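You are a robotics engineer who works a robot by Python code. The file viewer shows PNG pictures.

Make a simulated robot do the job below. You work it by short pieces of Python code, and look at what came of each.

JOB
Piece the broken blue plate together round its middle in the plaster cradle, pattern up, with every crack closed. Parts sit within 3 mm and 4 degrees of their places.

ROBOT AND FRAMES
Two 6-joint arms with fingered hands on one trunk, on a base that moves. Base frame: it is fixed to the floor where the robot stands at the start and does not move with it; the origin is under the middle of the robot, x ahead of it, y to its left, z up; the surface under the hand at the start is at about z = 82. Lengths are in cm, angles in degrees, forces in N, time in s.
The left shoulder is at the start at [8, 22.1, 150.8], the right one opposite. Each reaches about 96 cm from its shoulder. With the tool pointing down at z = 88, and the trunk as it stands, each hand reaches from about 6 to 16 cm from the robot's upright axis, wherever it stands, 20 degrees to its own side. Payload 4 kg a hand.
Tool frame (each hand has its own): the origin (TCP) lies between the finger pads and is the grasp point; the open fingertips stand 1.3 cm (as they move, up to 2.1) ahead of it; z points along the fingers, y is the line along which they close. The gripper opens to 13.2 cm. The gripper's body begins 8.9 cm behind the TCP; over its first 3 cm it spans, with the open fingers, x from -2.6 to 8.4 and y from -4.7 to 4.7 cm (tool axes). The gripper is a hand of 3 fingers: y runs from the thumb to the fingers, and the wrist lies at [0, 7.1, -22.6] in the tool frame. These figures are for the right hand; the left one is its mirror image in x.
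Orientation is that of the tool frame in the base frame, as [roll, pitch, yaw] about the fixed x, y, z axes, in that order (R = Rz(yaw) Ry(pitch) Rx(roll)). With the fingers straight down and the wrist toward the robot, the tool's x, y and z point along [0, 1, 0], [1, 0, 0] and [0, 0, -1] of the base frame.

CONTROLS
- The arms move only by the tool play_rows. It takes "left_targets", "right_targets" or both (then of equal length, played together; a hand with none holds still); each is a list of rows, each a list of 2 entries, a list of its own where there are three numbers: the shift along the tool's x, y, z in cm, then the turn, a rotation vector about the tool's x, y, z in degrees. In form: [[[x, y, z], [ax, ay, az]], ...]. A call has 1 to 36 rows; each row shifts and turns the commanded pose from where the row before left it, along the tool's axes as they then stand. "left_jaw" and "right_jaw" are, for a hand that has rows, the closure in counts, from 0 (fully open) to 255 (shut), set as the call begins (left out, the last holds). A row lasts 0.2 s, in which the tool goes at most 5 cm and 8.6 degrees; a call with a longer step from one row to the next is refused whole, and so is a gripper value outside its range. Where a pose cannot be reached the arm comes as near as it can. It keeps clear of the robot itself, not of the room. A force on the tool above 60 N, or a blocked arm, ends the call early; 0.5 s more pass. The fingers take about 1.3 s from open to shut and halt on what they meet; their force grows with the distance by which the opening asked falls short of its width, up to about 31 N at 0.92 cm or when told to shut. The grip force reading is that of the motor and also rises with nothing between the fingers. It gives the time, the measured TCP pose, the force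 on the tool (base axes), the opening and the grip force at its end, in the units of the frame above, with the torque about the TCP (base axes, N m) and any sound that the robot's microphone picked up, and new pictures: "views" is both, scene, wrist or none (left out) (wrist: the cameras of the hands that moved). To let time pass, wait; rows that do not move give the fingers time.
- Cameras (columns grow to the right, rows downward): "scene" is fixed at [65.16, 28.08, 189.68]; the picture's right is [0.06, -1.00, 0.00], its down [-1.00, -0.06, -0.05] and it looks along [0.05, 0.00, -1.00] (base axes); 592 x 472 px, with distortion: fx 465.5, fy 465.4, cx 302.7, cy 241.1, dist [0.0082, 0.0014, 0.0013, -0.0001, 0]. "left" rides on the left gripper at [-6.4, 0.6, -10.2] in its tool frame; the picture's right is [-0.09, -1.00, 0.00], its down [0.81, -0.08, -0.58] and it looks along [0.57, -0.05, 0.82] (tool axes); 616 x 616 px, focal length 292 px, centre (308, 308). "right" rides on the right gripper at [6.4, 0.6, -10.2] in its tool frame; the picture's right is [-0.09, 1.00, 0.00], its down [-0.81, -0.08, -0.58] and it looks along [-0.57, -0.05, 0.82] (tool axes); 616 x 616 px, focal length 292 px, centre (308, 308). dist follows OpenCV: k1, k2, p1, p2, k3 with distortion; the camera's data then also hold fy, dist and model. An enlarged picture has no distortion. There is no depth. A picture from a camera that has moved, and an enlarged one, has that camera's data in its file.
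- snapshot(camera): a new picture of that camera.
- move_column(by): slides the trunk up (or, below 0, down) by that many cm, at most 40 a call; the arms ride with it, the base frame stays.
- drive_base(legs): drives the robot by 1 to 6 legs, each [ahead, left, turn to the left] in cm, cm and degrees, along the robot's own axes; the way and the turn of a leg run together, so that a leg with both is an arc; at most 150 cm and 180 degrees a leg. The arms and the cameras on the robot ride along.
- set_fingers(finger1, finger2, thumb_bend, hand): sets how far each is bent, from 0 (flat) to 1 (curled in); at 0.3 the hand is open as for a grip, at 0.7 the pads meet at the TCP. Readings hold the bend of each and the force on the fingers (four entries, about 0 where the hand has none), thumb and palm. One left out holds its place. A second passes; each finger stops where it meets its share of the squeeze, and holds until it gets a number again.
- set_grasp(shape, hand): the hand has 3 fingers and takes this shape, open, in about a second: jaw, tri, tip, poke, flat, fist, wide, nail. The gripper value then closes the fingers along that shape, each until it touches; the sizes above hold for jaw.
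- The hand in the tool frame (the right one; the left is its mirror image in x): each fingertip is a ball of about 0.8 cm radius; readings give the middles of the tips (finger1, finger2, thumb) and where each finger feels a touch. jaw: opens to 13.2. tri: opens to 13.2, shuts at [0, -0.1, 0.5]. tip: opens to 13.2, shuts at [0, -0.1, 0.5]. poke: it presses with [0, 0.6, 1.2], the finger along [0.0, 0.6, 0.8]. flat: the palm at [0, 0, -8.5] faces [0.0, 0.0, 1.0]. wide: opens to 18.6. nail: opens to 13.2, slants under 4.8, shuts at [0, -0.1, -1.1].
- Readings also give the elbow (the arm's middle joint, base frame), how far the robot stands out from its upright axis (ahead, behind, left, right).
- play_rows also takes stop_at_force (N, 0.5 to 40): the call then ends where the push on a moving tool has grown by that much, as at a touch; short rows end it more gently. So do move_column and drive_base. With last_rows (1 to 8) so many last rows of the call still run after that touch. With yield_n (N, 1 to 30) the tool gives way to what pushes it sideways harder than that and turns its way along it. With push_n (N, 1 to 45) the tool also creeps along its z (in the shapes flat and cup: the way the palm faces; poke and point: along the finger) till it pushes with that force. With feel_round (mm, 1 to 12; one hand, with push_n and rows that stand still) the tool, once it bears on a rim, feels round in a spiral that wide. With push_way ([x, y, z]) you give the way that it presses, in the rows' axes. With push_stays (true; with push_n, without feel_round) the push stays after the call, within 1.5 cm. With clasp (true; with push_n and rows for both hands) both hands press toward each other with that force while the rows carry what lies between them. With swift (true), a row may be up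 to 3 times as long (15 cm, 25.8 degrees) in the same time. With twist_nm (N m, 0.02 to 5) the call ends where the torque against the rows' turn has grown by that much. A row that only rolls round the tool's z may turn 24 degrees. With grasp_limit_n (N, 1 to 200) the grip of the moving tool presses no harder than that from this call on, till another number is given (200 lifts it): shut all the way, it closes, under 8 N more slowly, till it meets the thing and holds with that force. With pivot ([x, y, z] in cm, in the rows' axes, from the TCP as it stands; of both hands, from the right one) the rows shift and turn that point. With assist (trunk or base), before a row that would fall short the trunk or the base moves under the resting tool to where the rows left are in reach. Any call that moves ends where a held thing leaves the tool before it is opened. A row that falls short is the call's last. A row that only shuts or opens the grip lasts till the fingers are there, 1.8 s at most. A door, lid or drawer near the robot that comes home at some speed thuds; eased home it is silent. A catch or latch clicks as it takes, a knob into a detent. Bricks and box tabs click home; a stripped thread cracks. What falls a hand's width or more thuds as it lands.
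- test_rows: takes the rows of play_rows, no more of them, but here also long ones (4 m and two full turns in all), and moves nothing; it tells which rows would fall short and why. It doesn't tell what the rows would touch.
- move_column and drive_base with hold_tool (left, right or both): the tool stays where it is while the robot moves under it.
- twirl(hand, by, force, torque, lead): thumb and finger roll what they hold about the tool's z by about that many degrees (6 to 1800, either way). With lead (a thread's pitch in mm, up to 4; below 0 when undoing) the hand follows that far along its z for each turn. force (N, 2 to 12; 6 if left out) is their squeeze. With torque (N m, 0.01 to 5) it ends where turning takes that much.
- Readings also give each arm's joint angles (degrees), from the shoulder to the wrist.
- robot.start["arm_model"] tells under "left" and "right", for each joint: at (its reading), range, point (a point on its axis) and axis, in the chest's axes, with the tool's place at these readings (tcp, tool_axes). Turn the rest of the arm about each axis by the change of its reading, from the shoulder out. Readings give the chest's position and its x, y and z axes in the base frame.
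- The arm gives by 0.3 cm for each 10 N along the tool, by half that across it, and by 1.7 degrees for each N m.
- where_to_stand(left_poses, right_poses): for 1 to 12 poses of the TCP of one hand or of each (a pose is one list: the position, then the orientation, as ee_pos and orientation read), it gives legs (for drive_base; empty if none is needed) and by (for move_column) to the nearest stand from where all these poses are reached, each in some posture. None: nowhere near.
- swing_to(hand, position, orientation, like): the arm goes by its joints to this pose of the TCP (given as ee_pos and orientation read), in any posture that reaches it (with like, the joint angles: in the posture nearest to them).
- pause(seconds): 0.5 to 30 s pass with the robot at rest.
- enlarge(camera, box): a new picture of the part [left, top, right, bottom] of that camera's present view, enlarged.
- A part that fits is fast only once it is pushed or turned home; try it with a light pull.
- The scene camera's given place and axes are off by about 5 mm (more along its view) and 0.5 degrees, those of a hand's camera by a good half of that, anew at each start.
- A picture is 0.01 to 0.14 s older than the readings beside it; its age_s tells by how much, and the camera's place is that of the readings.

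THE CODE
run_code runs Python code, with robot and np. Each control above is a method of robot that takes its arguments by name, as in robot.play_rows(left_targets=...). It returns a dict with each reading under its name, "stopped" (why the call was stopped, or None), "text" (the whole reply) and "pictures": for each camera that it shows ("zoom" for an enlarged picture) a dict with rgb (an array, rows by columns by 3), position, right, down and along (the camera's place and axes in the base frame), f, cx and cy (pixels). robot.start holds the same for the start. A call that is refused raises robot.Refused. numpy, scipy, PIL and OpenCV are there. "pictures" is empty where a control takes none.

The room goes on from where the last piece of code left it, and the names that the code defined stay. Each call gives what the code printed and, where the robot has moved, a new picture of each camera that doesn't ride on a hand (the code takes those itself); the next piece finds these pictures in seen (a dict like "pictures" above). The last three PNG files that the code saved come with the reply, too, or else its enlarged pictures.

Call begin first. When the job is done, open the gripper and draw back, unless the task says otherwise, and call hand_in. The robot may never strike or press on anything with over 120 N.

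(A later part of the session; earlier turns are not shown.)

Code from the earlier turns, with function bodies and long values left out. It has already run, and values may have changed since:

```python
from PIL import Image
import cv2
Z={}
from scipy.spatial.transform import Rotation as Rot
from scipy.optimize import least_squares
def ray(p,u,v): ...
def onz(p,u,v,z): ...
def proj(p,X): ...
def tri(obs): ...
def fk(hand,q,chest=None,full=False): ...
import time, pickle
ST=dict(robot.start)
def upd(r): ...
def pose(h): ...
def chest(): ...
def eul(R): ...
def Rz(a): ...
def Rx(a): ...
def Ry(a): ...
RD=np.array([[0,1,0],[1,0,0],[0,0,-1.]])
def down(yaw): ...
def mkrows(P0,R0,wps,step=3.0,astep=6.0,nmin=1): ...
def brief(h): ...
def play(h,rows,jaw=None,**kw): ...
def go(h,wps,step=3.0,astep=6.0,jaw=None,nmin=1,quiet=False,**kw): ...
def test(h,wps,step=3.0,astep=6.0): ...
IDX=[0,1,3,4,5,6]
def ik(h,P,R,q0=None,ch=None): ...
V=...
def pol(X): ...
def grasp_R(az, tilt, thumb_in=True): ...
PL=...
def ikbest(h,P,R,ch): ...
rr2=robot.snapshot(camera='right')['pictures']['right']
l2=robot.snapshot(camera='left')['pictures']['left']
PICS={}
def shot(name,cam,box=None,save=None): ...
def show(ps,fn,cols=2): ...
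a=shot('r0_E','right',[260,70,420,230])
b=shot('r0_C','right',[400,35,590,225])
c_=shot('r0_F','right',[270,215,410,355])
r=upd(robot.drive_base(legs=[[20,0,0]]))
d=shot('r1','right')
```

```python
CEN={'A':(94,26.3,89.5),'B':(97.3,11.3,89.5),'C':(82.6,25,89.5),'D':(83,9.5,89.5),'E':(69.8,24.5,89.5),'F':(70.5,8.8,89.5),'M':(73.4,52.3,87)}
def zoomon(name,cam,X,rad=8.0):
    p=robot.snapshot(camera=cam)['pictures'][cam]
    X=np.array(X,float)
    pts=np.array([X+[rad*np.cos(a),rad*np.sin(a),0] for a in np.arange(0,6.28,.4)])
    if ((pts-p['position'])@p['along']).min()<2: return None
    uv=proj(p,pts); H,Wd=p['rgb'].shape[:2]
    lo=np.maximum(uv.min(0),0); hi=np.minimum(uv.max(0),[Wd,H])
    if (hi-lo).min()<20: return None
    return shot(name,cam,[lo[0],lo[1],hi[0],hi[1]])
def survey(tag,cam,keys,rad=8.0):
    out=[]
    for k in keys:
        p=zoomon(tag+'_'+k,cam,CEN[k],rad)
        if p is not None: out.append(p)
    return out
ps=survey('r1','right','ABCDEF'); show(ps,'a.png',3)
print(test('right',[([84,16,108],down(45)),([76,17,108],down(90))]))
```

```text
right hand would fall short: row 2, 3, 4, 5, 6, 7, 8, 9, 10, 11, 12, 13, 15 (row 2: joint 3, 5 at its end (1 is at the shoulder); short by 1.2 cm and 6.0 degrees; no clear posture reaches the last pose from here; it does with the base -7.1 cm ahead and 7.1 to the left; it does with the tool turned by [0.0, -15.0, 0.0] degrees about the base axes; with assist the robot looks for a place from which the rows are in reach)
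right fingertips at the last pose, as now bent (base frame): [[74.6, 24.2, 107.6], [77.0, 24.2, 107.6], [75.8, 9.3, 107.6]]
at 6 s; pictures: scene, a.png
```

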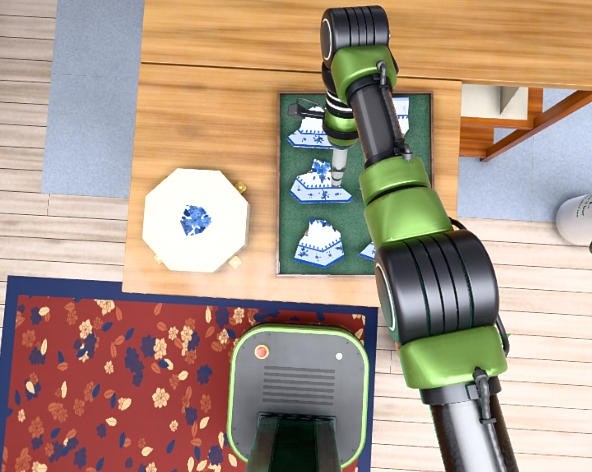

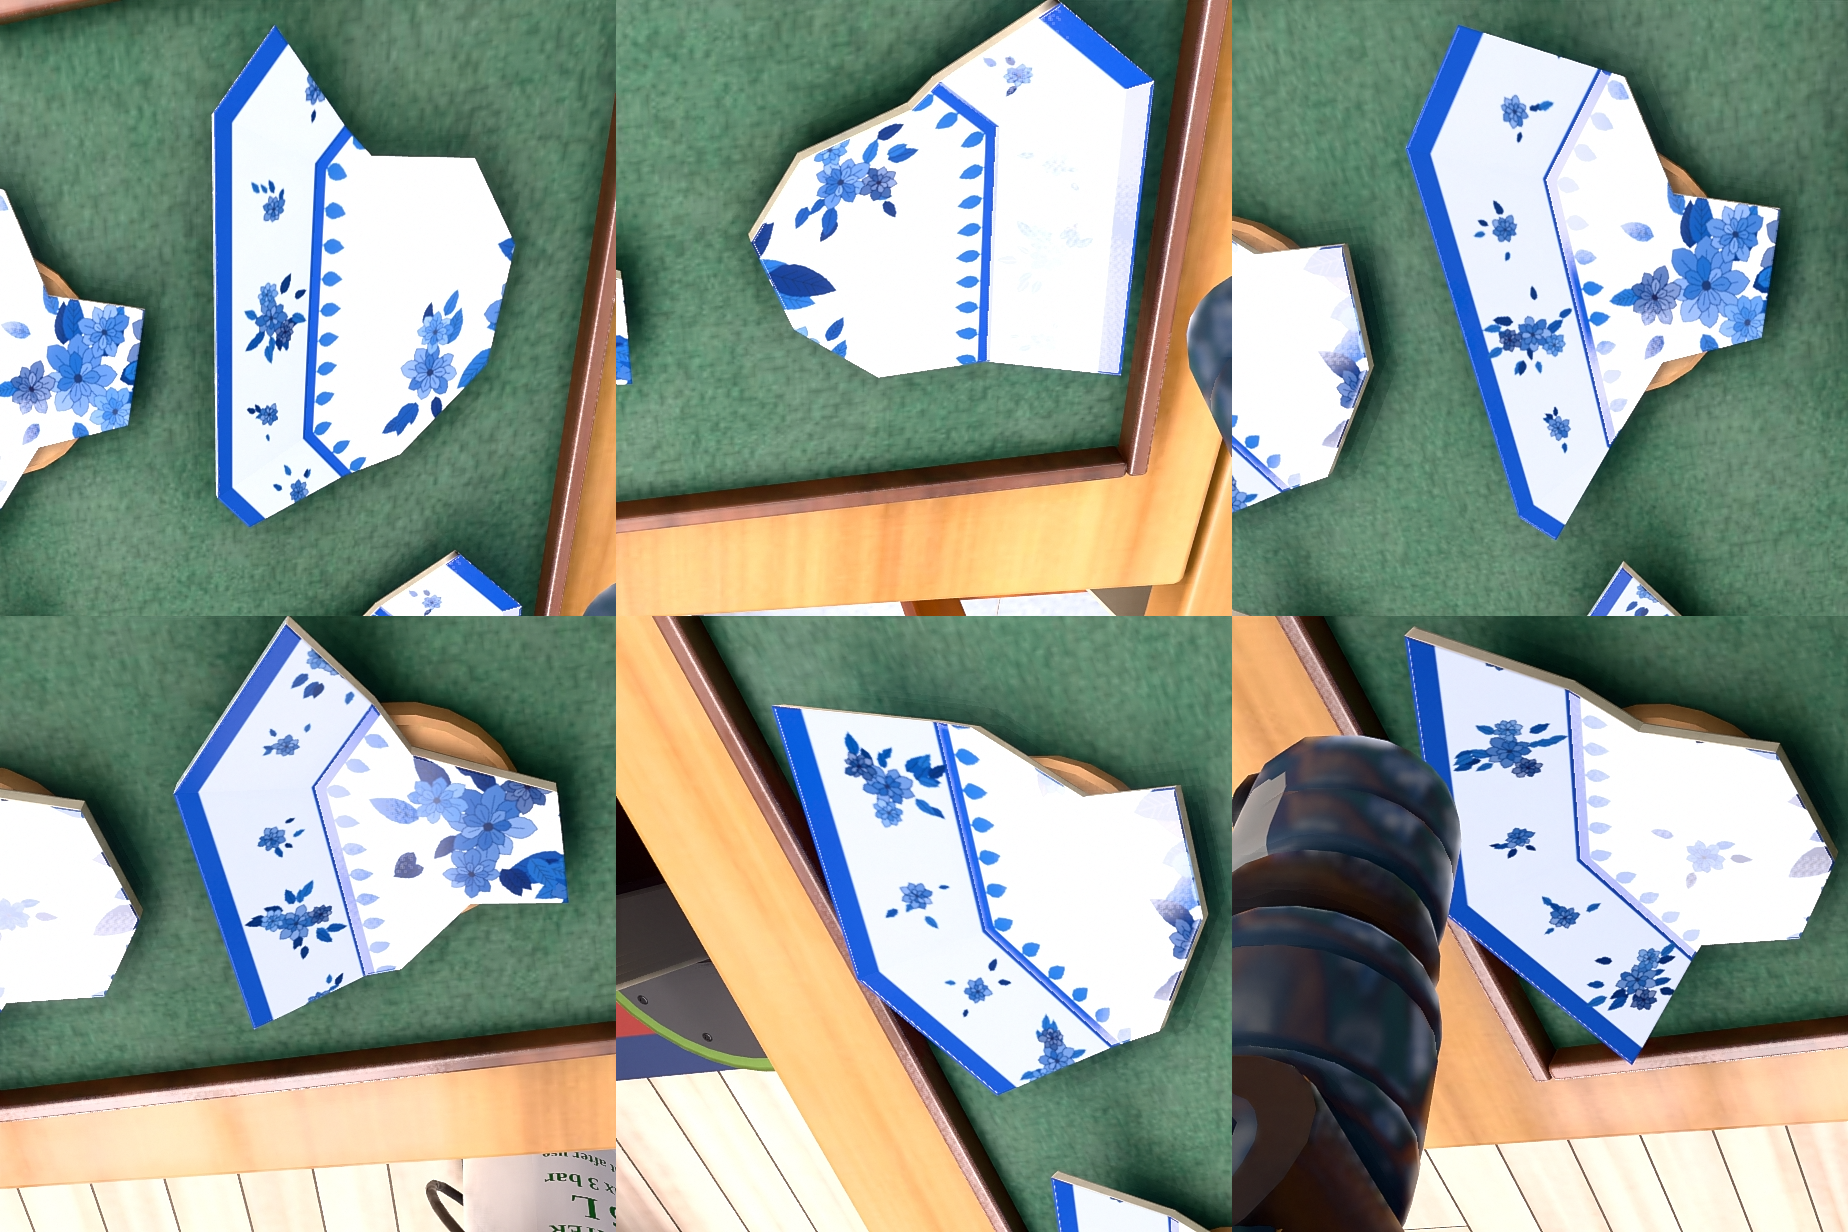

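```python
def swing(h,P,R,like=None):
    a=dict(hand=h,position=[float(x) for x in P],orientation=eul(R))
    if like is not None: a['like']=[float(x) for x in like]
    r=upd(robot.swing_to(**a)); brief(h); return r
P=np.array([82,14,110.]); R=down(165)
qs=ikbest('right',P,R,chest()); print(qs)
swing('right',P,R,qs[0])
d=shot('r2','right','a' and None)
ps=survey('r2','right','ABCDEF'); show(ps,'a.png',3); show([d],'b.png',1)
print(ST['chest position'],ST['left_ee_pos'])
```

```text
[array([  -9.41,   20.99,    0.  ,  100.97,  -14.95,  -84.84, -158.83])]
right t 10.5 pos [82.0, 14.12, 109.99] ori [179.8, -0.2, -105.0] F [-0.2, 0.2, -0.4] w 13.19 gf 0.1 q [-11.4, 21.1, 0.0, 101.4, -16.7, -85.9, -157.8] stopped None
[20.32, 28.31, 151.16] [72.56, 96.45, 107.68]
at 10 s; pictures: scene, a.png, b.png
```

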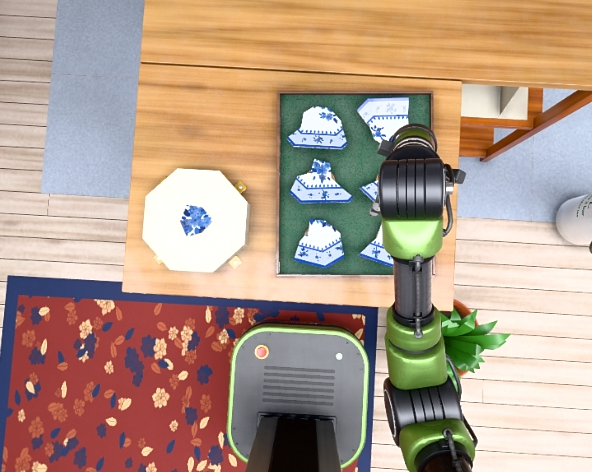

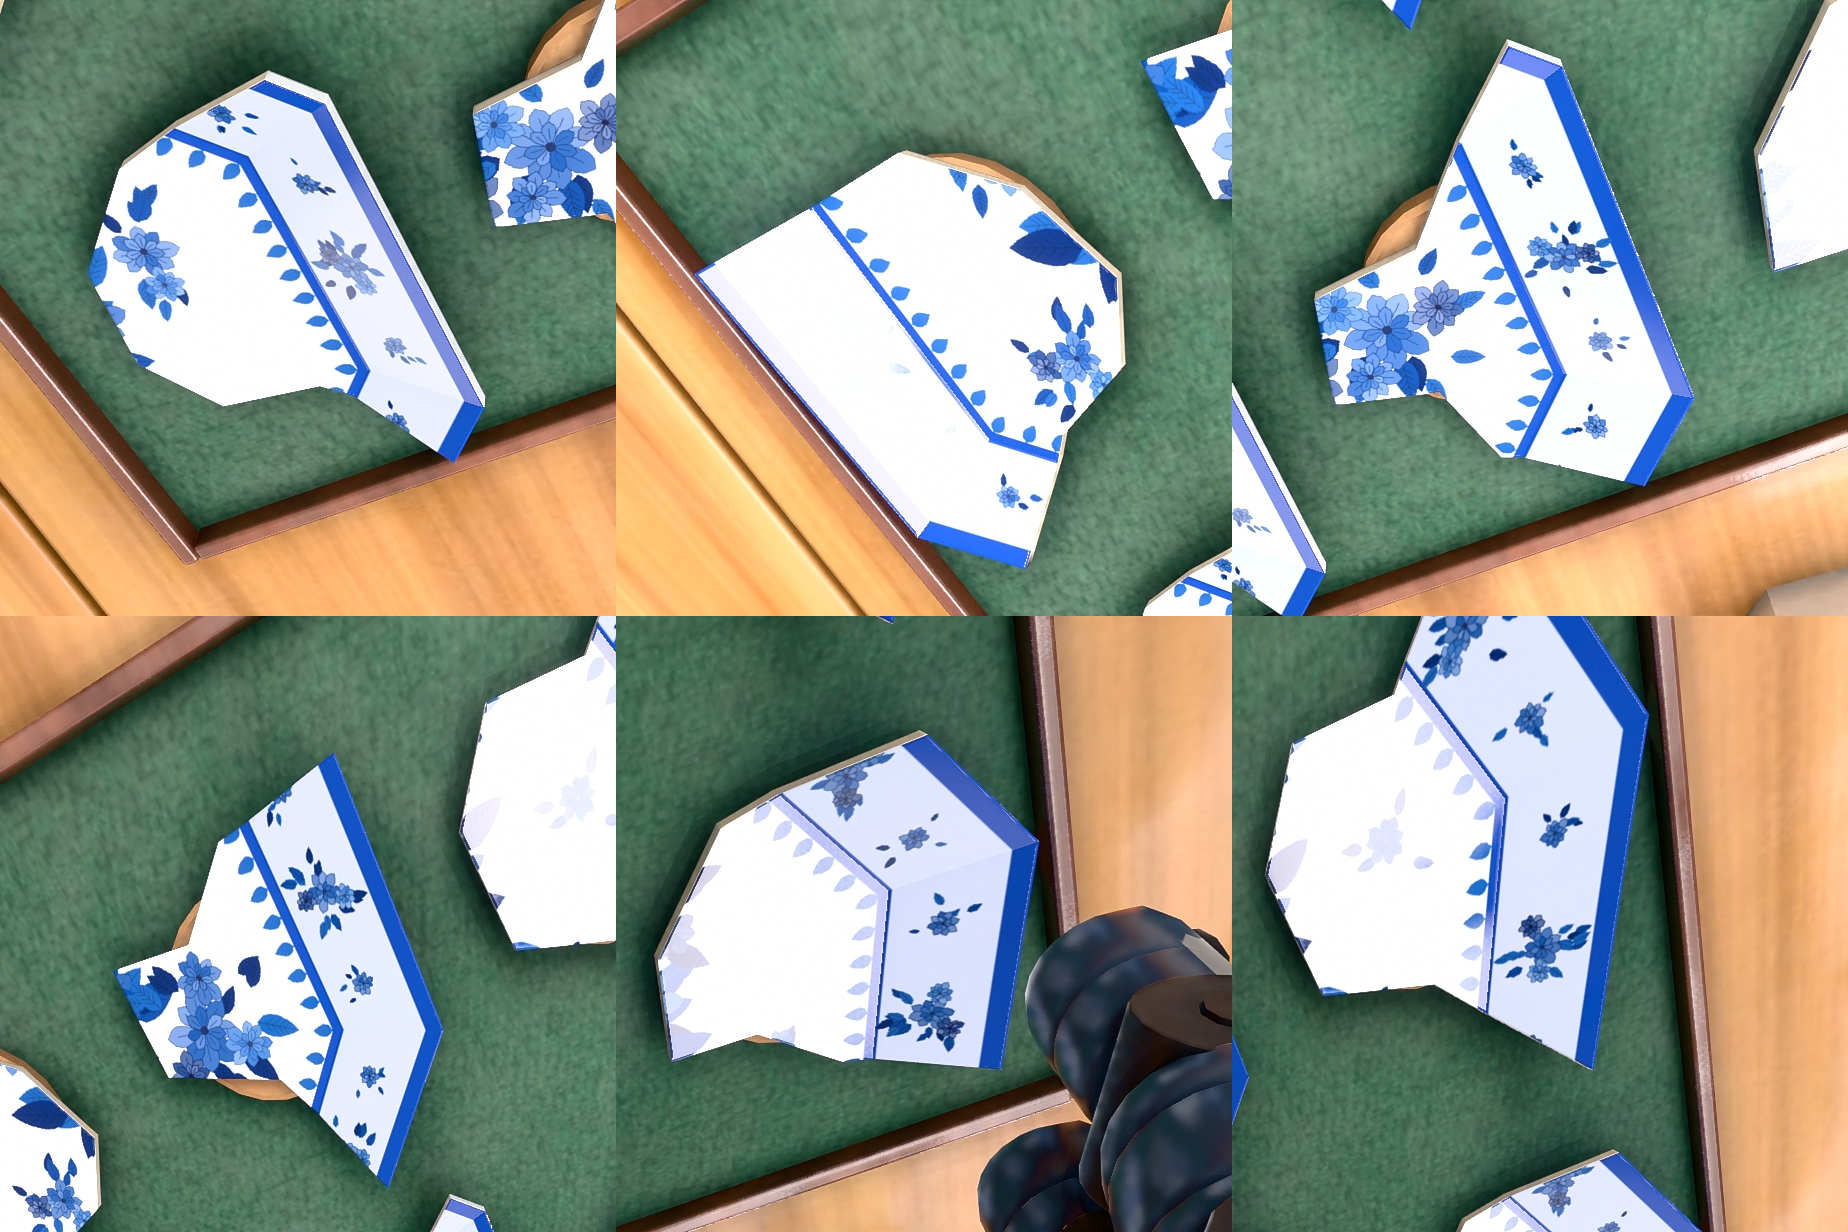

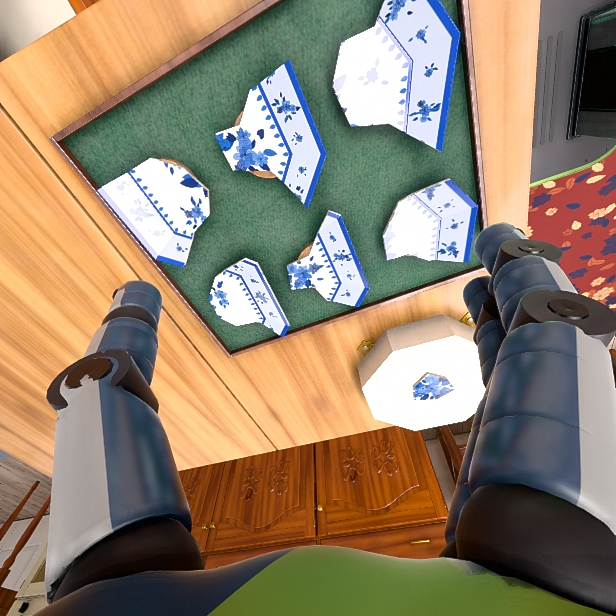

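```python
p=zoomon('r2_M','right',CEN['M'],5)
wp=[([74,32,106],down(170))]
print(test('right',wp))
go('right',wp)
ps=survey('r3','right','CE'); ps.append(zoomon('r3_M','right',CEN['M'],5)); ps.append(zoomon('r3_K','right',(73.4,52.3,86),14))
wp=[([74,50,104],down(170))]
print(test('right',wp))
go('right',wp)
ps.append(zoomon('r4_M','right',CEN['M'],5)); ps.append(zoomon('r4_K','right',(73.4,52.3,86),14))
show(ps,'a.png',3)
```

```text
every row is in reach
right fingertips at the last pose, as now bent (base frame): [[66.5, 32.0, 105.5], [66.9, 34.4, 105.5], [81.4, 30.6, 105.6]]
right t 12.4 pos [73.96, 31.87, 106.02] ori [-179.8, 0.0, -100.2] F [0.7, 0.4, 0.0] w 13.19 gf 0.2 q [-34.6, 17.6, 0.0, 99.4, -27.2, -86.5, -140.8] stopped None
every row is in reach
right fingertips at the last pose, as now bent (base frame): [[66.5, 50.1, 103.5], [66.9, 52.5, 103.5], [81.4, 48.8, 103.6]]
right t 14.4 pos [74.03, 49.87, 104.0] ori [179.9, 0.2, -99.7] F [-0.4, -0.2, 0.0] w 13.19 gf 0.0 q [-49.0, 35.8, 0.0, 67.0, -33.7, -80.8, -122.2] stopped None
at 14 s; pictures: scene, a.png
```

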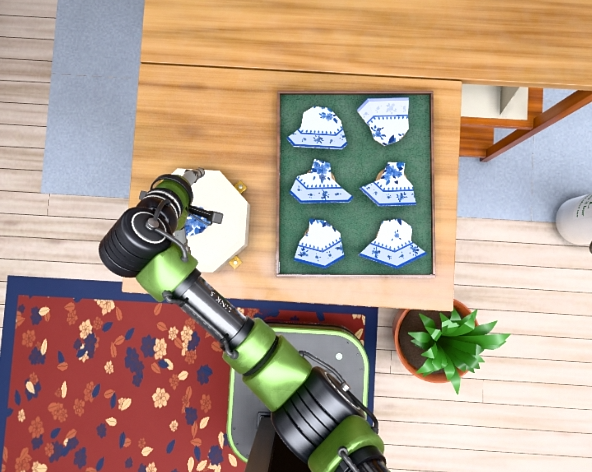

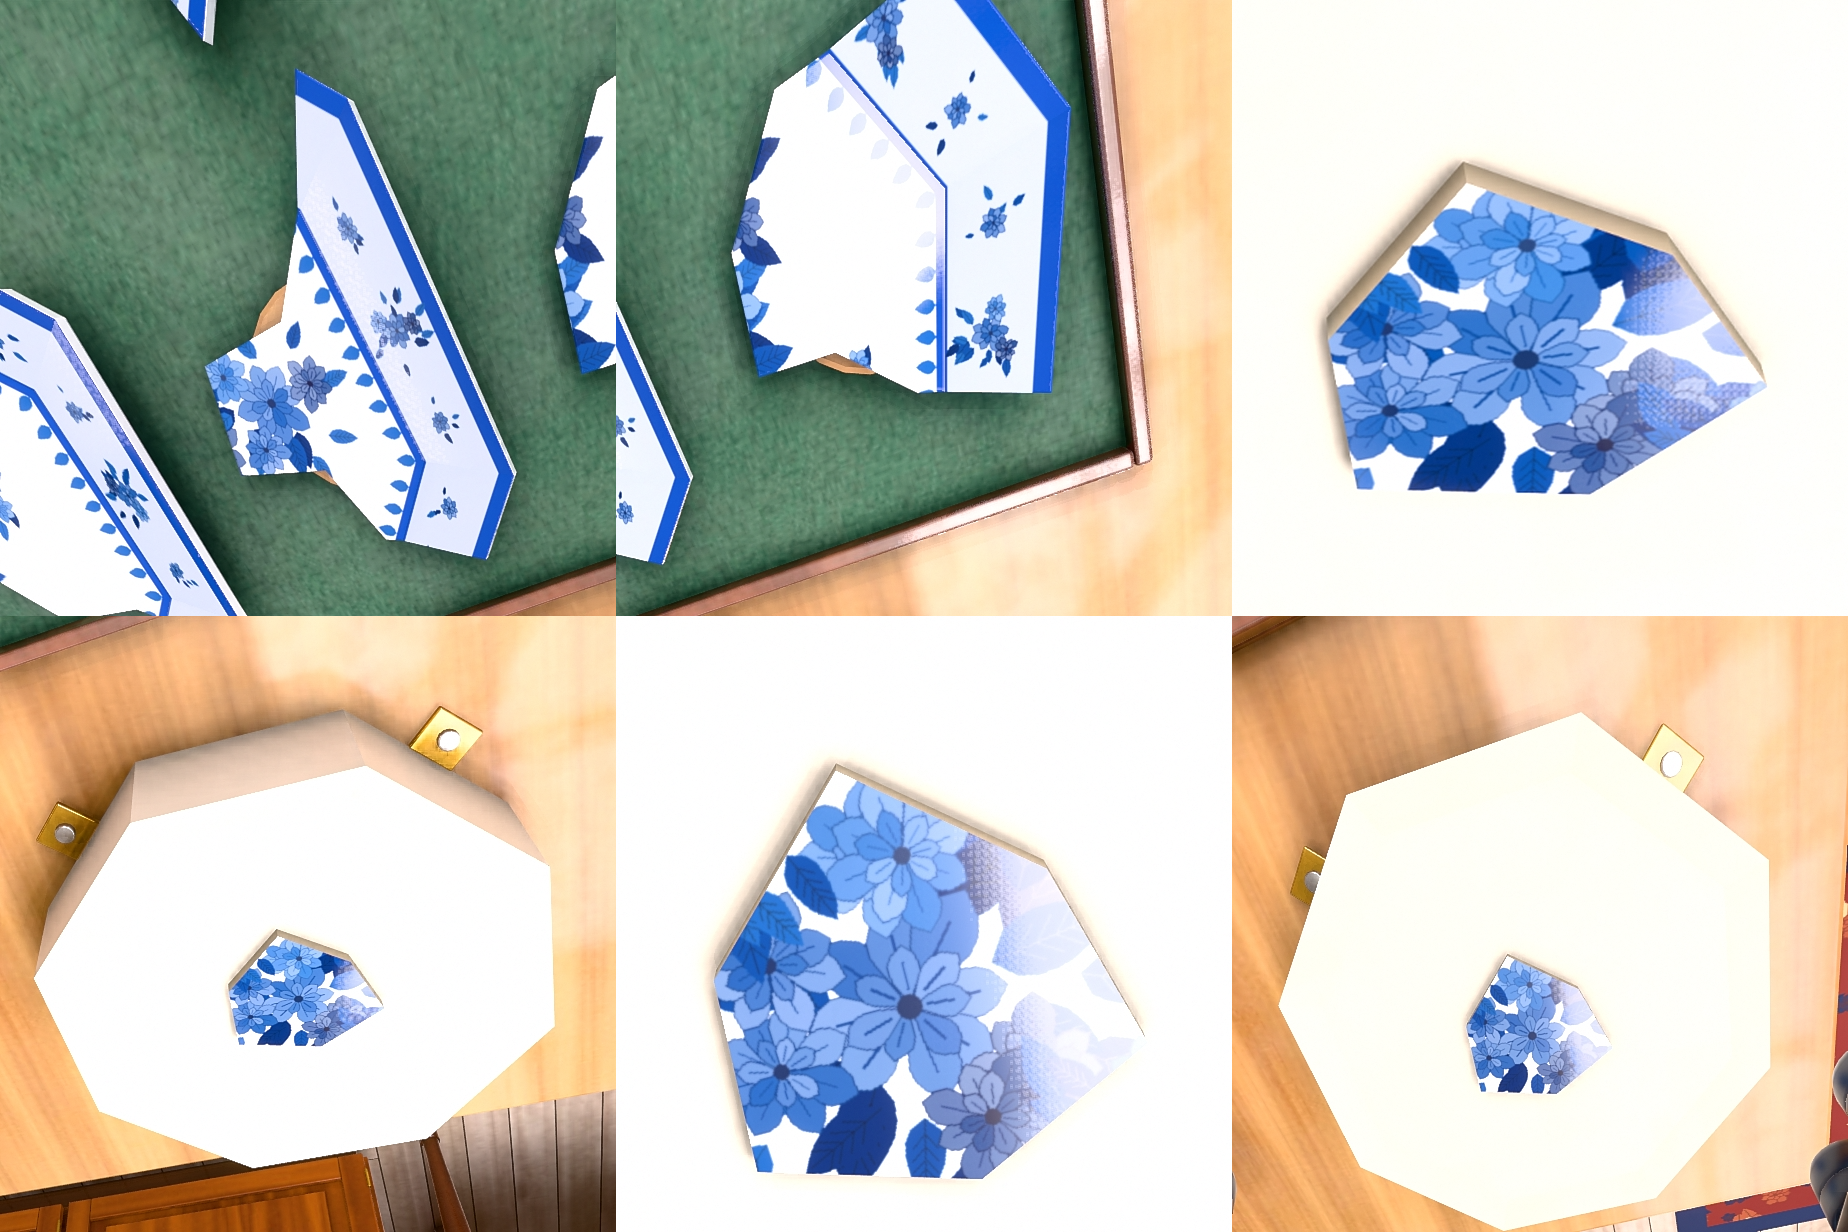

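```python
wp=[([70,20,110],down(165)),([66,-12,112],down(140))]
print(test('right',wp))
go('right',wp)
P=np.array([74,66,110.]); R=down(270)
qs=ikbest('left',P,R,chest()); print(qs)
P=np.array([74,58,108.]); R=down(205)
qs=ikbest('left',P,R,chest()); print(qs)
swing('left',P,R,qs[0])
ps=[zoomon('l1_M','left',CEN['M'],5),zoomon('l1_K','left',(73.4,52.3,86),14)]+survey('l1','left','ACE')+[shot('l1','left')]
show(ps,'a.png',3)
```

```text
every row is in reach
right fingertips at the last pose, as now bent (base frame): [[59.4, -8.0, 111.5], [61.0, -6.1, 111.5], [71.6, -16.6, 111.7]]
right t 19.4 pos [66.0, -11.88, 111.96] ori [-180.0, 0.2, -129.8] F [0.4, 0.3, 0.1] w 13.19 gf 0.0 q [22.9, 5.3, 0.0, 127.5, -10.8, -94.0, -167.3] stopped None
[array([   8.35,   20.01,    0.  ,  103.86,  -43.39, -110.05, -119.14])]
[array([   4.21,    9.3 ,    0.  ,  115.35,  -13.68,  -86.51, -163.52])]
left t 23.1 pos [74.19, 57.96, 108.06] ori [179.9, -0.1, -65.0] F [-0.3, 0.7, -0.1] w 13.15 gf 0.1 q [6.9, 8.8, 0.0, 115.3, -11.3, -85.5, -165.1] stopped None
at 23 s; pictures: scene, a.png
```

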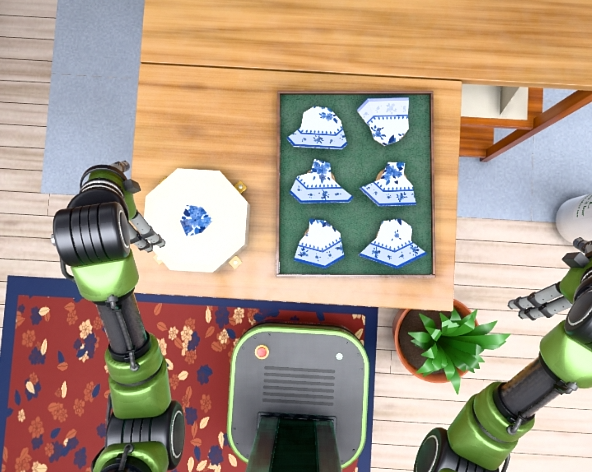

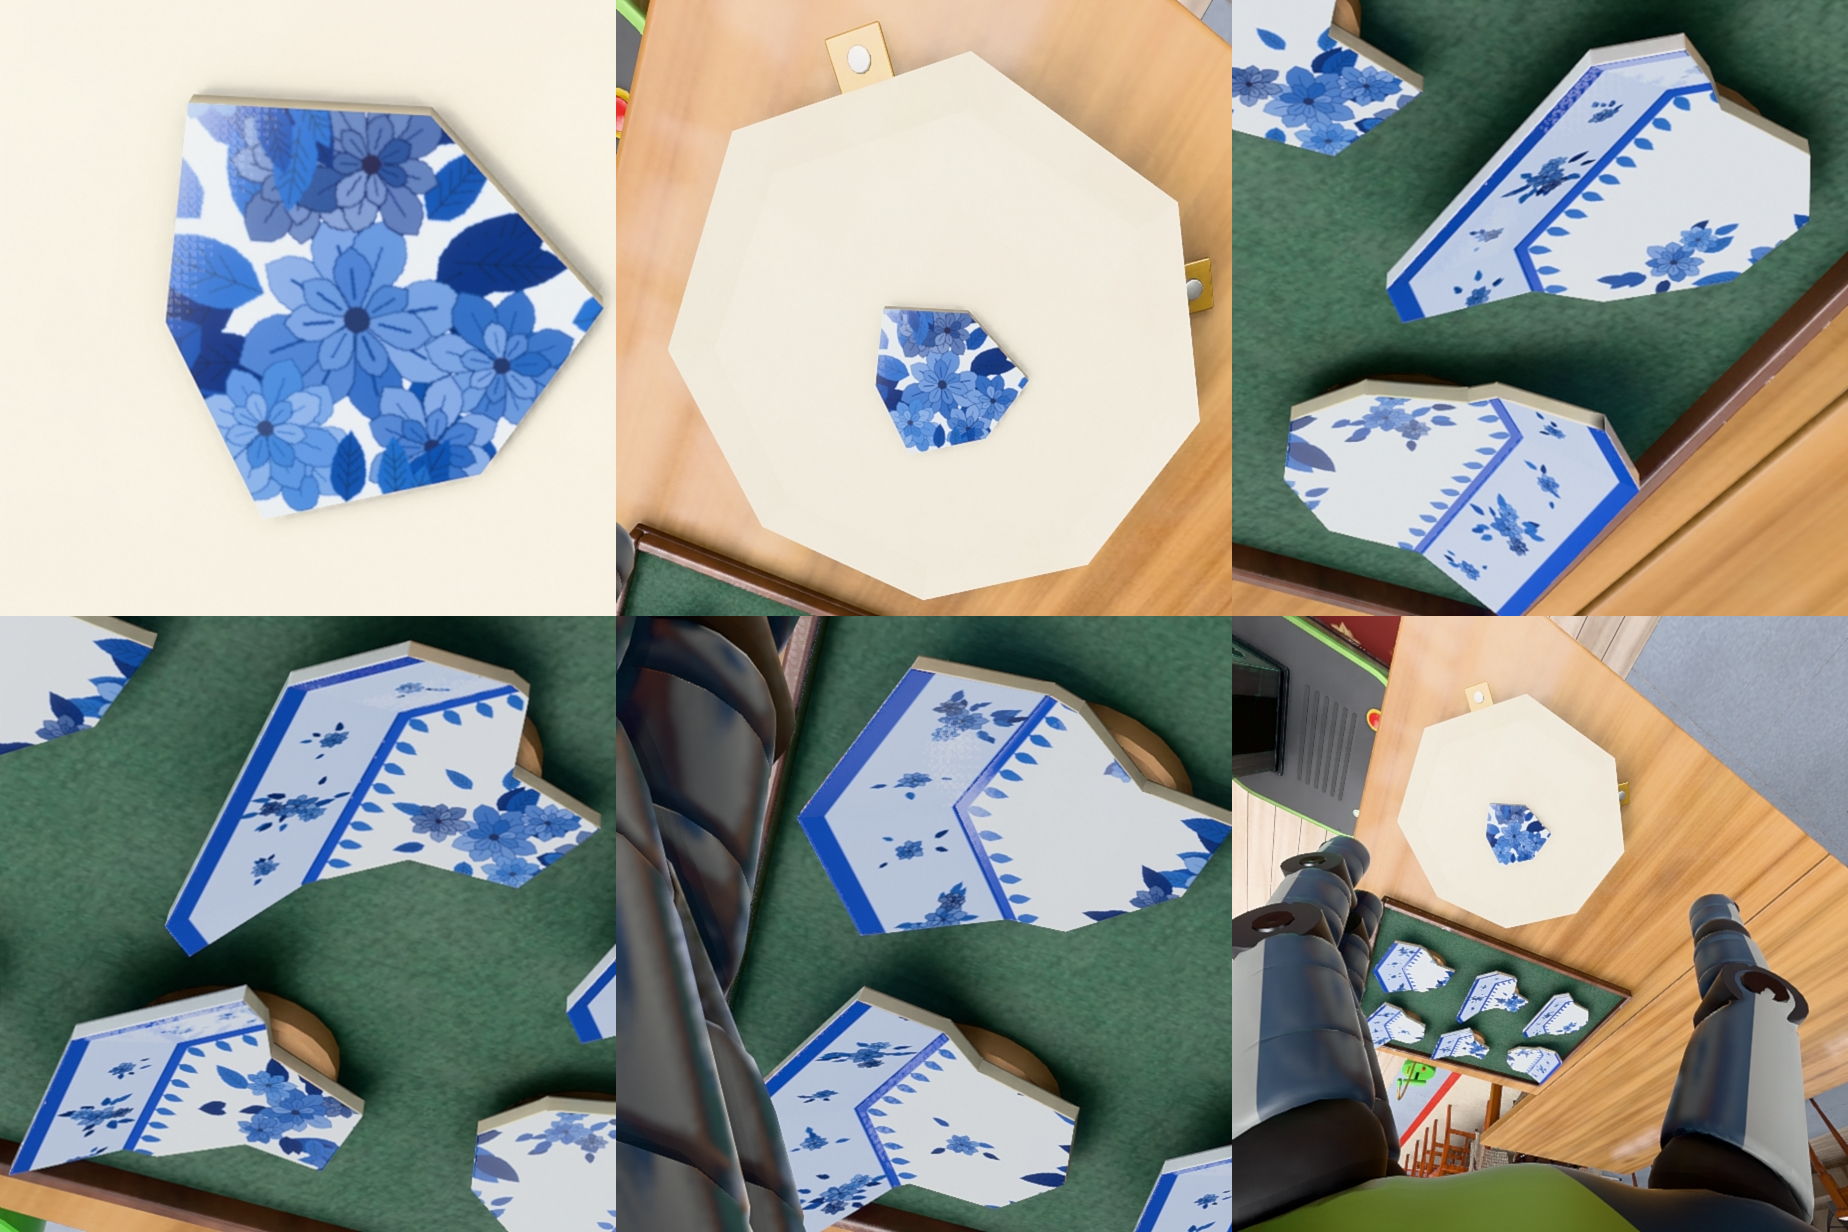

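```python
wp=[([76,44,106],down(270))]
print(test('left',wp)); go('left',wp)
ps=[zoomon('l2_M','left',CEN['M'],5),zoomon('l2_K','left',(73.4,52.3,86),14)]
wp=[([80,22,108],down(200))]
print(test('left',wp)); go('left',wp)
ps+=survey('l3','left','ABCDEF')
show([p for p in ps if p is not None],'a.png',4)
```

```text
left hand would fall short: row 11 (row 11: joint 5 at its end (1 is at the shoulder); short by 1.2 cm and 5.0 degrees; the last pose is in reach with the trunk moved by 5.0 cm; with assist the robot looks for a place from which the rows are in reach)
left fingertips at the last pose, as now bent (base frame): [[74.6, 36.6, 105.4], [77.0, 36.6, 105.4], [75.8, 51.5, 105.5]]
left t 26.4 pos [75.76, 45.15, 106.12] ori [-180.0, -0.1, -5.4] F [-0.1, 0.3, -0.7] w 13.15 gf 0.1 q [-14.5, 19.4, 0.0, 96.6, -44.6, -115.0, -101.2] stopped None
every row is in reach
left fingertips at the last pose, as now bent (base frame): [[72.6, 20.6, 107.3], [73.4, 18.4, 107.3], [87.0, 24.6, 107.4]]
left t 29.1 pos [80.06, 22.0, 107.83] ori [179.9, 0.1, -69.8] F [0.1, 0.6, -0.2] w 13.15 gf 0.0 q [-34.1, 29.6, 0.0, 83.8, -31.3, -87.7, -132.0] stopped None
at 29 s; pictures: scene
```

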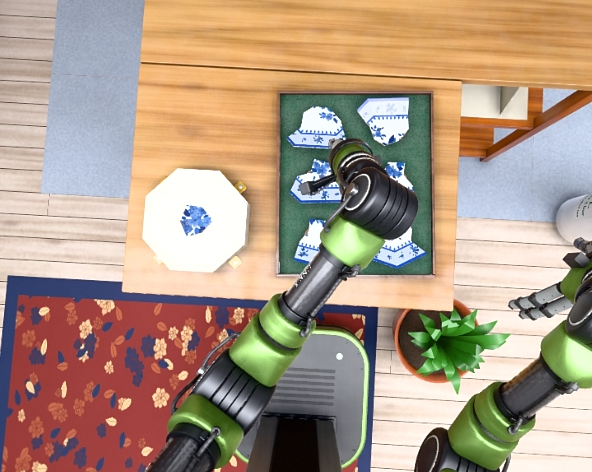

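```python
for k in Z: PICS['s0_'+k]=dict(Z[k],cam='scene')
print(sorted(PICS))
def ortho(p,c,half,res,zf):
    n=int(2*half/res); g=(np.arange(n)+.5)*res-half
    X=c[0]-g[:,None]+0*g[None,:]; Y=c[1]-g[None,:]+0*g[:,None]
    Zz=zf(X,Y) if callable(zf) else X*0+zf
    P=np.stack([X,Y,Zz],-1); uv=proj(p,P).astype(np.float32)
    return cv2.remap(p['rgb'],uv[...,0]-.5,uv[...,1]-.5,cv2.INTER_LINEAR),P
sift=cv2.SIFT_create(contrastThreshold=0.02)
def feats(p,k,z):
    im,P=ortho(p,CEN[k],8 if k!='M' else 5,0.025,z)
    g=im[...,0]
    b=im[...,2].astype(int);r_=im[...,0].astype(int);gg=im[...,1].astype(int)
    m=((b>150)&(b>=r_-12)).astype(np.uint8); m=cv2.morphologyEx(m,cv2.MORPH_CLOSE,np.ones((25,25),np.uint8)); m=cv2.erode(m,np.ones((13,13),np.uint8))
    kp,de=sift.detectAndCompute(g,m)
    if not kp: return None
    xy=np.array([q.pt for q in kp]); half=8 if k!='M' else 5
    Pw=np.c_[CEN[k][0]-((xy[:,1]+.5)*.025-half),CEN[k][1]-((xy[:,0]+.5)*.025-half),np.full(len(xy),z)]
    return Pw,proj(p,Pw),de,np.array([q.angle for q in kp])
from itertools import combinations
FE={}
for n,p in PICS.items():
    k=n.split('_')[-1]
    if k in CEN:
        f=feats(p,k,89 if k!='M' else 87)
        if f is not None: FE[n]=f
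PAIRS=[]
bf=cv2.BFMatcher()
for a,b in combinations(FE,2):
    if a[-1]!=b[-1]: continue
    fa,fb=FE[a],FE[b]; ms=[]
    if len(fa[2])<3 or len(fb[2])<3: continue
    for m,n in bf.knnMatch(fa[2],fb[2],k=2):
        i,j=m.queryIdx,m.trainIdx
        if m.distance<0.65*n.distance and np.linalg.norm(fa[0][i]-fb[0][j])<3.5 and abs((fa[3][i]-fb[3][j]+180)%360-180)<25: ms.append((fa[1][i],fb[1][j]))
    if len(ms)>=4: PAIRS.append((a,b,np.array([m[0] for m in ms]),np.array([m[1] for m in ms])))
print(len(PAIRS),[(a,b,len(x)) for a,b,x,y in PAIRS])
```

```text
['l1', 'l1_A', 'l1_C', 'l1_E', 'l1_K', 'l1_M', 'l2_K', 'l2_M', 'l3_A', 'l3_B', 'l3_C', 'l3_D', 'l3_E', 'l3_F', 'r0_C', 'r0_E', 'r0_F', 'r1', 'r1_A', 'r1_B', 'r1_C', 'r1_D', 'r1_E', 'r1_F', 'r2', 'r2_A', 'r2_B', 'r2_C', 'r2_D', 'r2_E', 'r2_F', 'r2_M', 'r3_C', 'r3_E', 'r3_K', 'r3_M', 'r4_K', 'r4_M', 's0_A', 's0_B', 's0_C', 's0_D', 's0_E', 's0_F', 's0_M']
74 [('r0_E', 'r1_E', 142), ('r0_E', 'r2_E', 76), ('r0_E', 'r3_E', 218), ('r0_E', 'l3_E', 169), ('r0_E', 's0_E', 204), ('r0_C', 'r1_C', 257), ('r0_C', 'r2_C', 238), ('r0_C', 'r3_C', 375), ('r0_C', 'l1_C', 6), ('r0_C', 'l3_C', 318), ('r0_C', 's0_C', 393), ('r0_F', 'r1_F', 164), ('r0_F', 'r2_F', 103), ('r0_F', 'l3_F', 226), ('r0_F', 's0_F', 232), ('r1_A', 'r2_A', 262), ('r1_A', 'l3_A', 289), ('r1_A', 's0_A', 320), ('r1_B', 'r2_B', 139), ('r1_B', 'l3_B', 134), ('r1_B', 's0_B', 134), ('r1_C', 'r2_C', 235), ('r1_C', 'r3_C', 263), ('r1_C', 'l3_C', 303), ('r1_C', 's0_C', 362), ('r1_D', 'r2_D', 224), ('r1_D', 'l3_D', 238), ('r1_D', 's0_D', 150), ('r1_E', 'r2_E', 116), ('r1_E', 'r3_E', 194), ('r1_E', 'l3_E', 203), ('r1_E', 's0_E', 113), ('r1_F', 'r2_F', 142), ('r1_F', 'l3_F', 193), ('r1_F', 's0_F', 4), ('r2_A', 'l3_A', 211), ('r2_A', 's0_A', 196), ('r2_B', 'l3_B', 129), ('r2_B', 's0_B',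 136), ('r2_C', 'r3_C', 275), ('r2_C', 'l3_C', 238), ('r2_C', 's0_C', 297), ('r2_D', 'l3_D', 295), ('r2_D', 's0_D', 379), ('r2_E', 'r3_E', 126), ('r2_E', 'l3_E', 136), ('r2_E', 's0_E', 94), ('r2_F', 'l3_F', 144), ('r2_F', 's0_F', 160), ('r2_M', 'r3_M', 353), ('r2_M', 'r4_M', 226), ('r2_M', 'l1_M', 302), ('r2_M', 'l2_M', 294), ('r2_M', 's0_M', 339), ('r3_C', 'l3_C', 325), ('r3_C', 's0_C', 372), ('r3_E', 'l3_E', 206), ('r3_E', 's0_E', 218), ('r3_M', 'r4_M', 347), ('r3_M', 'l1_M', 417), ('r3_M', 'l2_M', 432), ('r3_M', 's0_M', 402), ('r4_M', 'l1_M', 288), ('r4_M', 'l2_M', 316), ('r4_M', 's0_M', 250), ('l1_M', 'l2_M', 444), ('l1_M', 's0_M', 393), ('l2_M', 's0_M', 400), ('l3_A', 's0_A', 212), ('l3_B', 's0_B', 166), ('l3_C', 's0_C', 434), ('l3_D', 's0_D', 375), ('l3_E', 's0_E', 195), ('l3_F', 's0_F', 199)]
at 29 s; pictures: none, as the robot has not moved
```

```python
def corr(p,x):
    # x: shift (3) in camera axes, rotvec deg (3) in camera axes
    C=np.array([p['right'],p['down'],p['along']],float).T
    U,_,Vt=np.linalg.svd(C); C=U@Vt
    C2=C@Rot.from_rotvec(np.radians(x[3:6])).as_matrix()
    q=dict(p); q['position']=np.array(p['position'])+C@x[:3]; q['right'],q['down'],q['along']=C2.T
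    return q
def rays(p,uv):
    d=p['along']+np.outer((uv[:,0]-p['cx'])/p['f'],p['right'])+np.outer((uv[:,1]-p['cy'])/p['f'],p['down'])
    return np.array(p['position']),d/np.linalg.norm(d,axis=1)[:,None]
def bundle(PAIRS,sig=(0.06,0.12),nmax=60):
    views=sorted({n.split('_')[0] for a,b,_,_ in PAIRS for n in (a,b) if PICS[n]['cam']!='scene'})
    cams=['scene','left','right']; rng=np.random.default_rng(0)
    PP=[]
    for a,b,ua,ub in PAIRS:
        if len(ua)<20: continue
        i=rng.permutation(len(ua))[:nmax]; PP.append((a,b,ua[i],ub[i]))
    names={n for a,b,_,_ in PP for n in (a,b)}
    def cam_of(n,x):
        p=PICS[n]; ci=cams.index(p['cam']); y=x[6*ci:6*ci+6].copy()
        if p['cam']!='scene':
            vi=views.index(n.split('_')[0]); y=y+x[18+6*vi:24+6*vi]
        return corr(p,y)
    def res(x,ret=False):
        CC={n:cam_of(n,x) for n in names}; out=[]
        for a,b,ua,ub in PP:
            oa,da=rays(CC[a],ua); ob,db=rays(CC[b],ub); n=np.cross(da,db); n/=np.linalg.norm(n,axis=1)[:,None]
            out.append(n@(oa-ob)/0.03)
        e=np.concatenate(out)
        if ret: return e*0.03
        e=np.sign(e)*np.sqrt(2*np.log1p(e*e/2))
        pri=np.r_[x[:6]/[.4,.4,.8,.5,.5,.5],x[6:12]/[.3,.3,.3,.3,.3,.3],x[12:18]/[.3,.3,.3,.3,.3,.3],x[18:]/np.tile([sig[0]]*3+[sig[1]]*3,len(views))]
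        return np.r_[e,pri]
    x=np.zeros(18+6*len(views))
    s=least_squares(lambda x:np.r_[res(x,True)/0.1,res(x)[-len(x):]],x,loss='soft_l1',max_nfev=15)
    s=least_squares(res,s.x,max_nfev=25)
    return s.x,views,cam_of,res(s.x,True)
t0=time.time()
BX,BV,cam_of,e=bundle(PAIRS)
print(time.time()-t0,np.median(np.abs(e)))
print(BX[:18].reshape(3,6)); 
for v,x in zip(BV,BX[18:].reshape(-1,6)): print(v,x)
def tri2(pa,ua,pb,ub):
    oa,da=rays(pa,ua); ob,db=rays(pb,ub); w=oa-ob; B=(da*db).sum(1); D=da@w; E=db@w
    s=(B*E-D)/(1-B*B); t=(E-B*D)/(1-B*B); A_=oa+da*s[:,None]; B_=ob+db*t[:,None]
    return (A_+B_)/2,np.linalg.norm(A_-B_,axis=1),np.degrees(np.arccos(B))
CL={}
for a,b,ua,ub in PAIRS:
    if len(ua)<20: continue
    X,e,ang=tri2(cam_of(a,BX),ua,cam_of(b,BX),ub); ok=(e<0.04)&(ang>18)
    CL.setdefault(a[-1],[]).append(X[ok])
    if ok.sum()>10: print(a,b,ok.sum(),np.percentile(X[ok,2],[15,30,85]),end=' | ')
CL={k:np.vstack(v) for k,v in CL.items()}
```

```text
12.541376829147339 0.0036094147457238343
[[-0.19  0.13  0.86  0.45 -0.32 -0.24]
 [ 0.05  0.12  0.1   0.04  0.05 -0.2 ]
 [-0.05  0.13 -0.08 -0.03 -0.05  0.05]]
l1 [-0.05 -0.03  0.02  0.05 -0.09 -0.05]
l2 [ 0.01  0.01  0.03 -0.04  0.02 -0.  ]
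l3 [ 0.03  0.02 -0.05 -0.    0.07  0.02]
r0 [-0.04  0.01 -0.1   0.03 -0.06  0.02]
r1 [ 0.04 -0.01  0.12  0.01  0.07  0.01]
r2 [ 0.06  0.01  0.02 -0.06  0.02  0.  ]
r3 [-0.05  0.03 -0.02 -0.05 -0.   -0.05]
r4 [-0.01 -0.03 -0.02  0.07 -0.03  0.02]
r0_E r1_E 135 [84.79 85.09 85.66] | r0_E r2_E 72 [84.99 85.22 85.59] | r0_C r1_C 252 [84.78 84.78 85.4 ] | r0_C r2_C 236 [84.78 84.78 84.8 ] | r0_C s0_C 113 [84.77 84.78 84.8 ] | r0_F r1_F 160 [84.92 85.28 85.77] | r0_F r2_F 97 [84.8  85.23 85.64] | r0_F s0_F 224 [84.78 85.16 85.71] | r1_A r2_A 259 [84.78 84.78 84.82] | r1_A l3_A 97 [84.77 84.78 84.8 ] | r1_B r2_B 133 [84.77 84.78 84.79] | r1_B s0_B 83 [84.76 84.78 84.8 ] | r1_C r2_C 229 [84.78 84.78 85.5 ] | r1_C r3_C 260 [84.78 84.78 85.53] | r1_C l3_C 292 [84.78 84.79 85.62] | r1_C s0_C 169 [85.28 85.4  85.8 ] | r1_D r2_D 223 [84.77 84.78 85.5 ] | r1_D s0_D 149 [84.77 84.78 85.6 ] | r1_E r2_E 114 [85.18 85.36 85.67] | r1_E r3_E 172 [84.97 85.29 85.66] | r1_E s0_E 108 [84.99 85.22 85.67] | r1_F r2_F 137 [84.78 85.1  85.62] | r2_A l3_A 204 [84.77 84.78 85.36] | r2_A s0_A 186 [84.78 84.78 85.54] | r2_B l3_B 119 [84.77 84.78 84.8 ] | r2_B s0_B 41 [84.76 84.77 84.9 ] | r2_C r3_C 267 [84.78 84.78 85.37] | r2_C l3_C 231 [84.78 84.78 85.37] | r2_C s0_C 289 [84.77 84.78 85.47] | r2_D l3_D 289 [84.77 84.78 85.46] | r2_D s0_D 16 [85.26 85.57 85.86] | r2_E r3_E 122 [85.17 85.32 85.68] | r2_E l3_E 128 [84.88 85.25 85.67] | r2_E s0_E 91 [85.17 85.32 85.69] | r2_F l3_F 140 [84.93 85.23 85.67] | r2_F s0_F 149 [85.2  85.29 85.65] | r2_M r4_M 225 [87.29 87.29 87.31] | r2_M l1_M 298 [87.29 87.29 87.3 ] | r2_M l2_M 292 [87.29 87.3  87.31] | r2_M s0_M 337 [87.29 87.3  87.3 ] | r3_M r4_M 342 [87.3  87.3  87.31] | r3_M l1_M 415 [87.3 87.3 87.3] | r3_M l2_M 427 [87.3  87.3  87.31] | r3_M s0_M 398 [87.3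  87.3  87.32] | r4_M l1_M 286 [87.29 87.29 87.3 ] | l1_M l2_M 441 [87.28 87.29 87.3 ] | l1_M s0_M 390 [87.28 87.29 87.3 ] | l3_B s0_B 68 [84.77 84.77 85.6 ] | l3_D s0_D 173 [84.77 84.77 85.56] | l3_E s0_E 83 [85.48 85.56 85.76] | l3_F s0_F 193 [85.2  85.39 85.75] |
at 29 s; pictures: none, as the robot has not moved
```

```python
CAL={c:BX[6*i:6*i+6] for i,c in enumerate(['scene','left','right'])}
def cc(p):
    if isinstance(p,str):
        n=p; p=PICS[n]
        if p['cam']=='scene' or n.split('_')[0] in BV: return cam_of(n,BX)
    return corr(p,CAL[p['cam']])
ZW=84.78
N0={'A':179.9,'B':5.5,'C':184.5,'D':185,'E':168.8,'F':164.1}
def octd(X,Y,O,th):
    a=np.radians(th+45*np.arange(8))
    return np.max([(X-O[0])*np.cos(t)+(Y-O[1])*np.sin(t) for t in a],0)
O0={}
for k,d in V.items():
    c=np.array([onz(cc('s0_'+k),u,v,ZW)[:2] for u,v in d['c']]); w=np.array([onz(cc('s0_'+k),u,v,ZW)[:2] for u,v in d['w']])
    t=(c[1]-c[0]); L=np.linalg.norm(t); t/=L; n=np.array([-t[1],t[0]]); n*=np.sign(n@(w.mean(0)-c[0]))
    O0[k]=np.r_[c[0]+t*4.0+n*8.0*1.2071,np.degrees(np.arctan2(-n[1],-n[0]))]; print(k,L,O0[k])
ks='ABCDEF'
def f(x):
    out=[]
    for i,k in enumerate(ks):
        X=CL[k]; o=x[3+3*i:6+3*i]
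        out.append(X[:,2]-(x[2]+np.maximum(0,octd(X[:,0],X[:,1],o,o[2])-x[0])*x[1]))
        out.append((o-O0[k])*0.02)
    return np.concatenate(out)
s=least_squares(f,np.r_[9.65,.4,ZW,np.concatenate([O0[k] for k in ks])],loss='soft_l1',f_scale=0.01)
print(s.x[:3],np.degrees(np.arctan(s.x[1])),np.median(np.abs(s.fun))); print(s.x[3:].reshape(-1,3))
AW,SL=s.x[0],s.x[1]; OO={k:s.x[3+3*i:6+3*i] for i,k in enumerate(ks)}
print('table pts',tri([(cc('r3_K'),345,711-616),(cc('l1_K'),1,1)])[0] if 0 else '')
for k in ks: CEN[k]=(*(OO[k][:2]+8.3*np.array([np.cos(np.radians(PL[k][1])),np.sin(np.radians(PL[k][1]))])),85)
def zf_of(k): return lambda X,Y: ZW+np.clip(octd(X,Y,OO[k],OO[k][2])-AW,0,3.6)*SL
ims=[ortho(cc('s0_'+k),CEN[k],8.5,17/600,zf_of(k))[0] for k in ks]
show(ims,'a.png',3); print(CEN)
```

```text
A 7.936742869076131 [ 104.86   27.04 -179.9 ]
B 7.869770076165241 [91.09  9.97  5.67]
C 7.975705189211649 [  92.59   25.81 -175.34]
D 6.7332847230132415 [  93.04    8.64 -174.82]
E 5.719341881430637 [ 78.88  26.58 169.  ]
F 5.800071888263755 [ 79.96   9.76 164.3 ]
[10.57  0.5  84.78] 26.4496474201372 0.007923851452389385
[[  97.72   26.99 -180.02]
 [  90.16    9.57    5.11]
 [  93.57   25.49 -175.54]
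 [  94.      8.37 -174.82]
 [  79.91   26.85  169.03]
 [  81.01    9.93  164.52]]
table pts 
{'A': (np.float64(89.428023266952), np.float64(26.703969537306477), 85), 'B': (np.float64(98.33655034284371), np.float64(11.006461577365679), 85), 'C': (np.float64(85.27697805672348), np.float64(25.19923267176598), 85), 'D': (np.float64(85.7092212674519), np.float64(8.800474456865514), 85), 'E': (np.float64(71.75803066524642), np.float64(25.269885415260298), 85), 'F': (np.float64(72.76730139585521), np.float64(8.915670137978708), 85), 'M': (73.4, 52.3, 87)}
at 29 s; pictures: a.png
```

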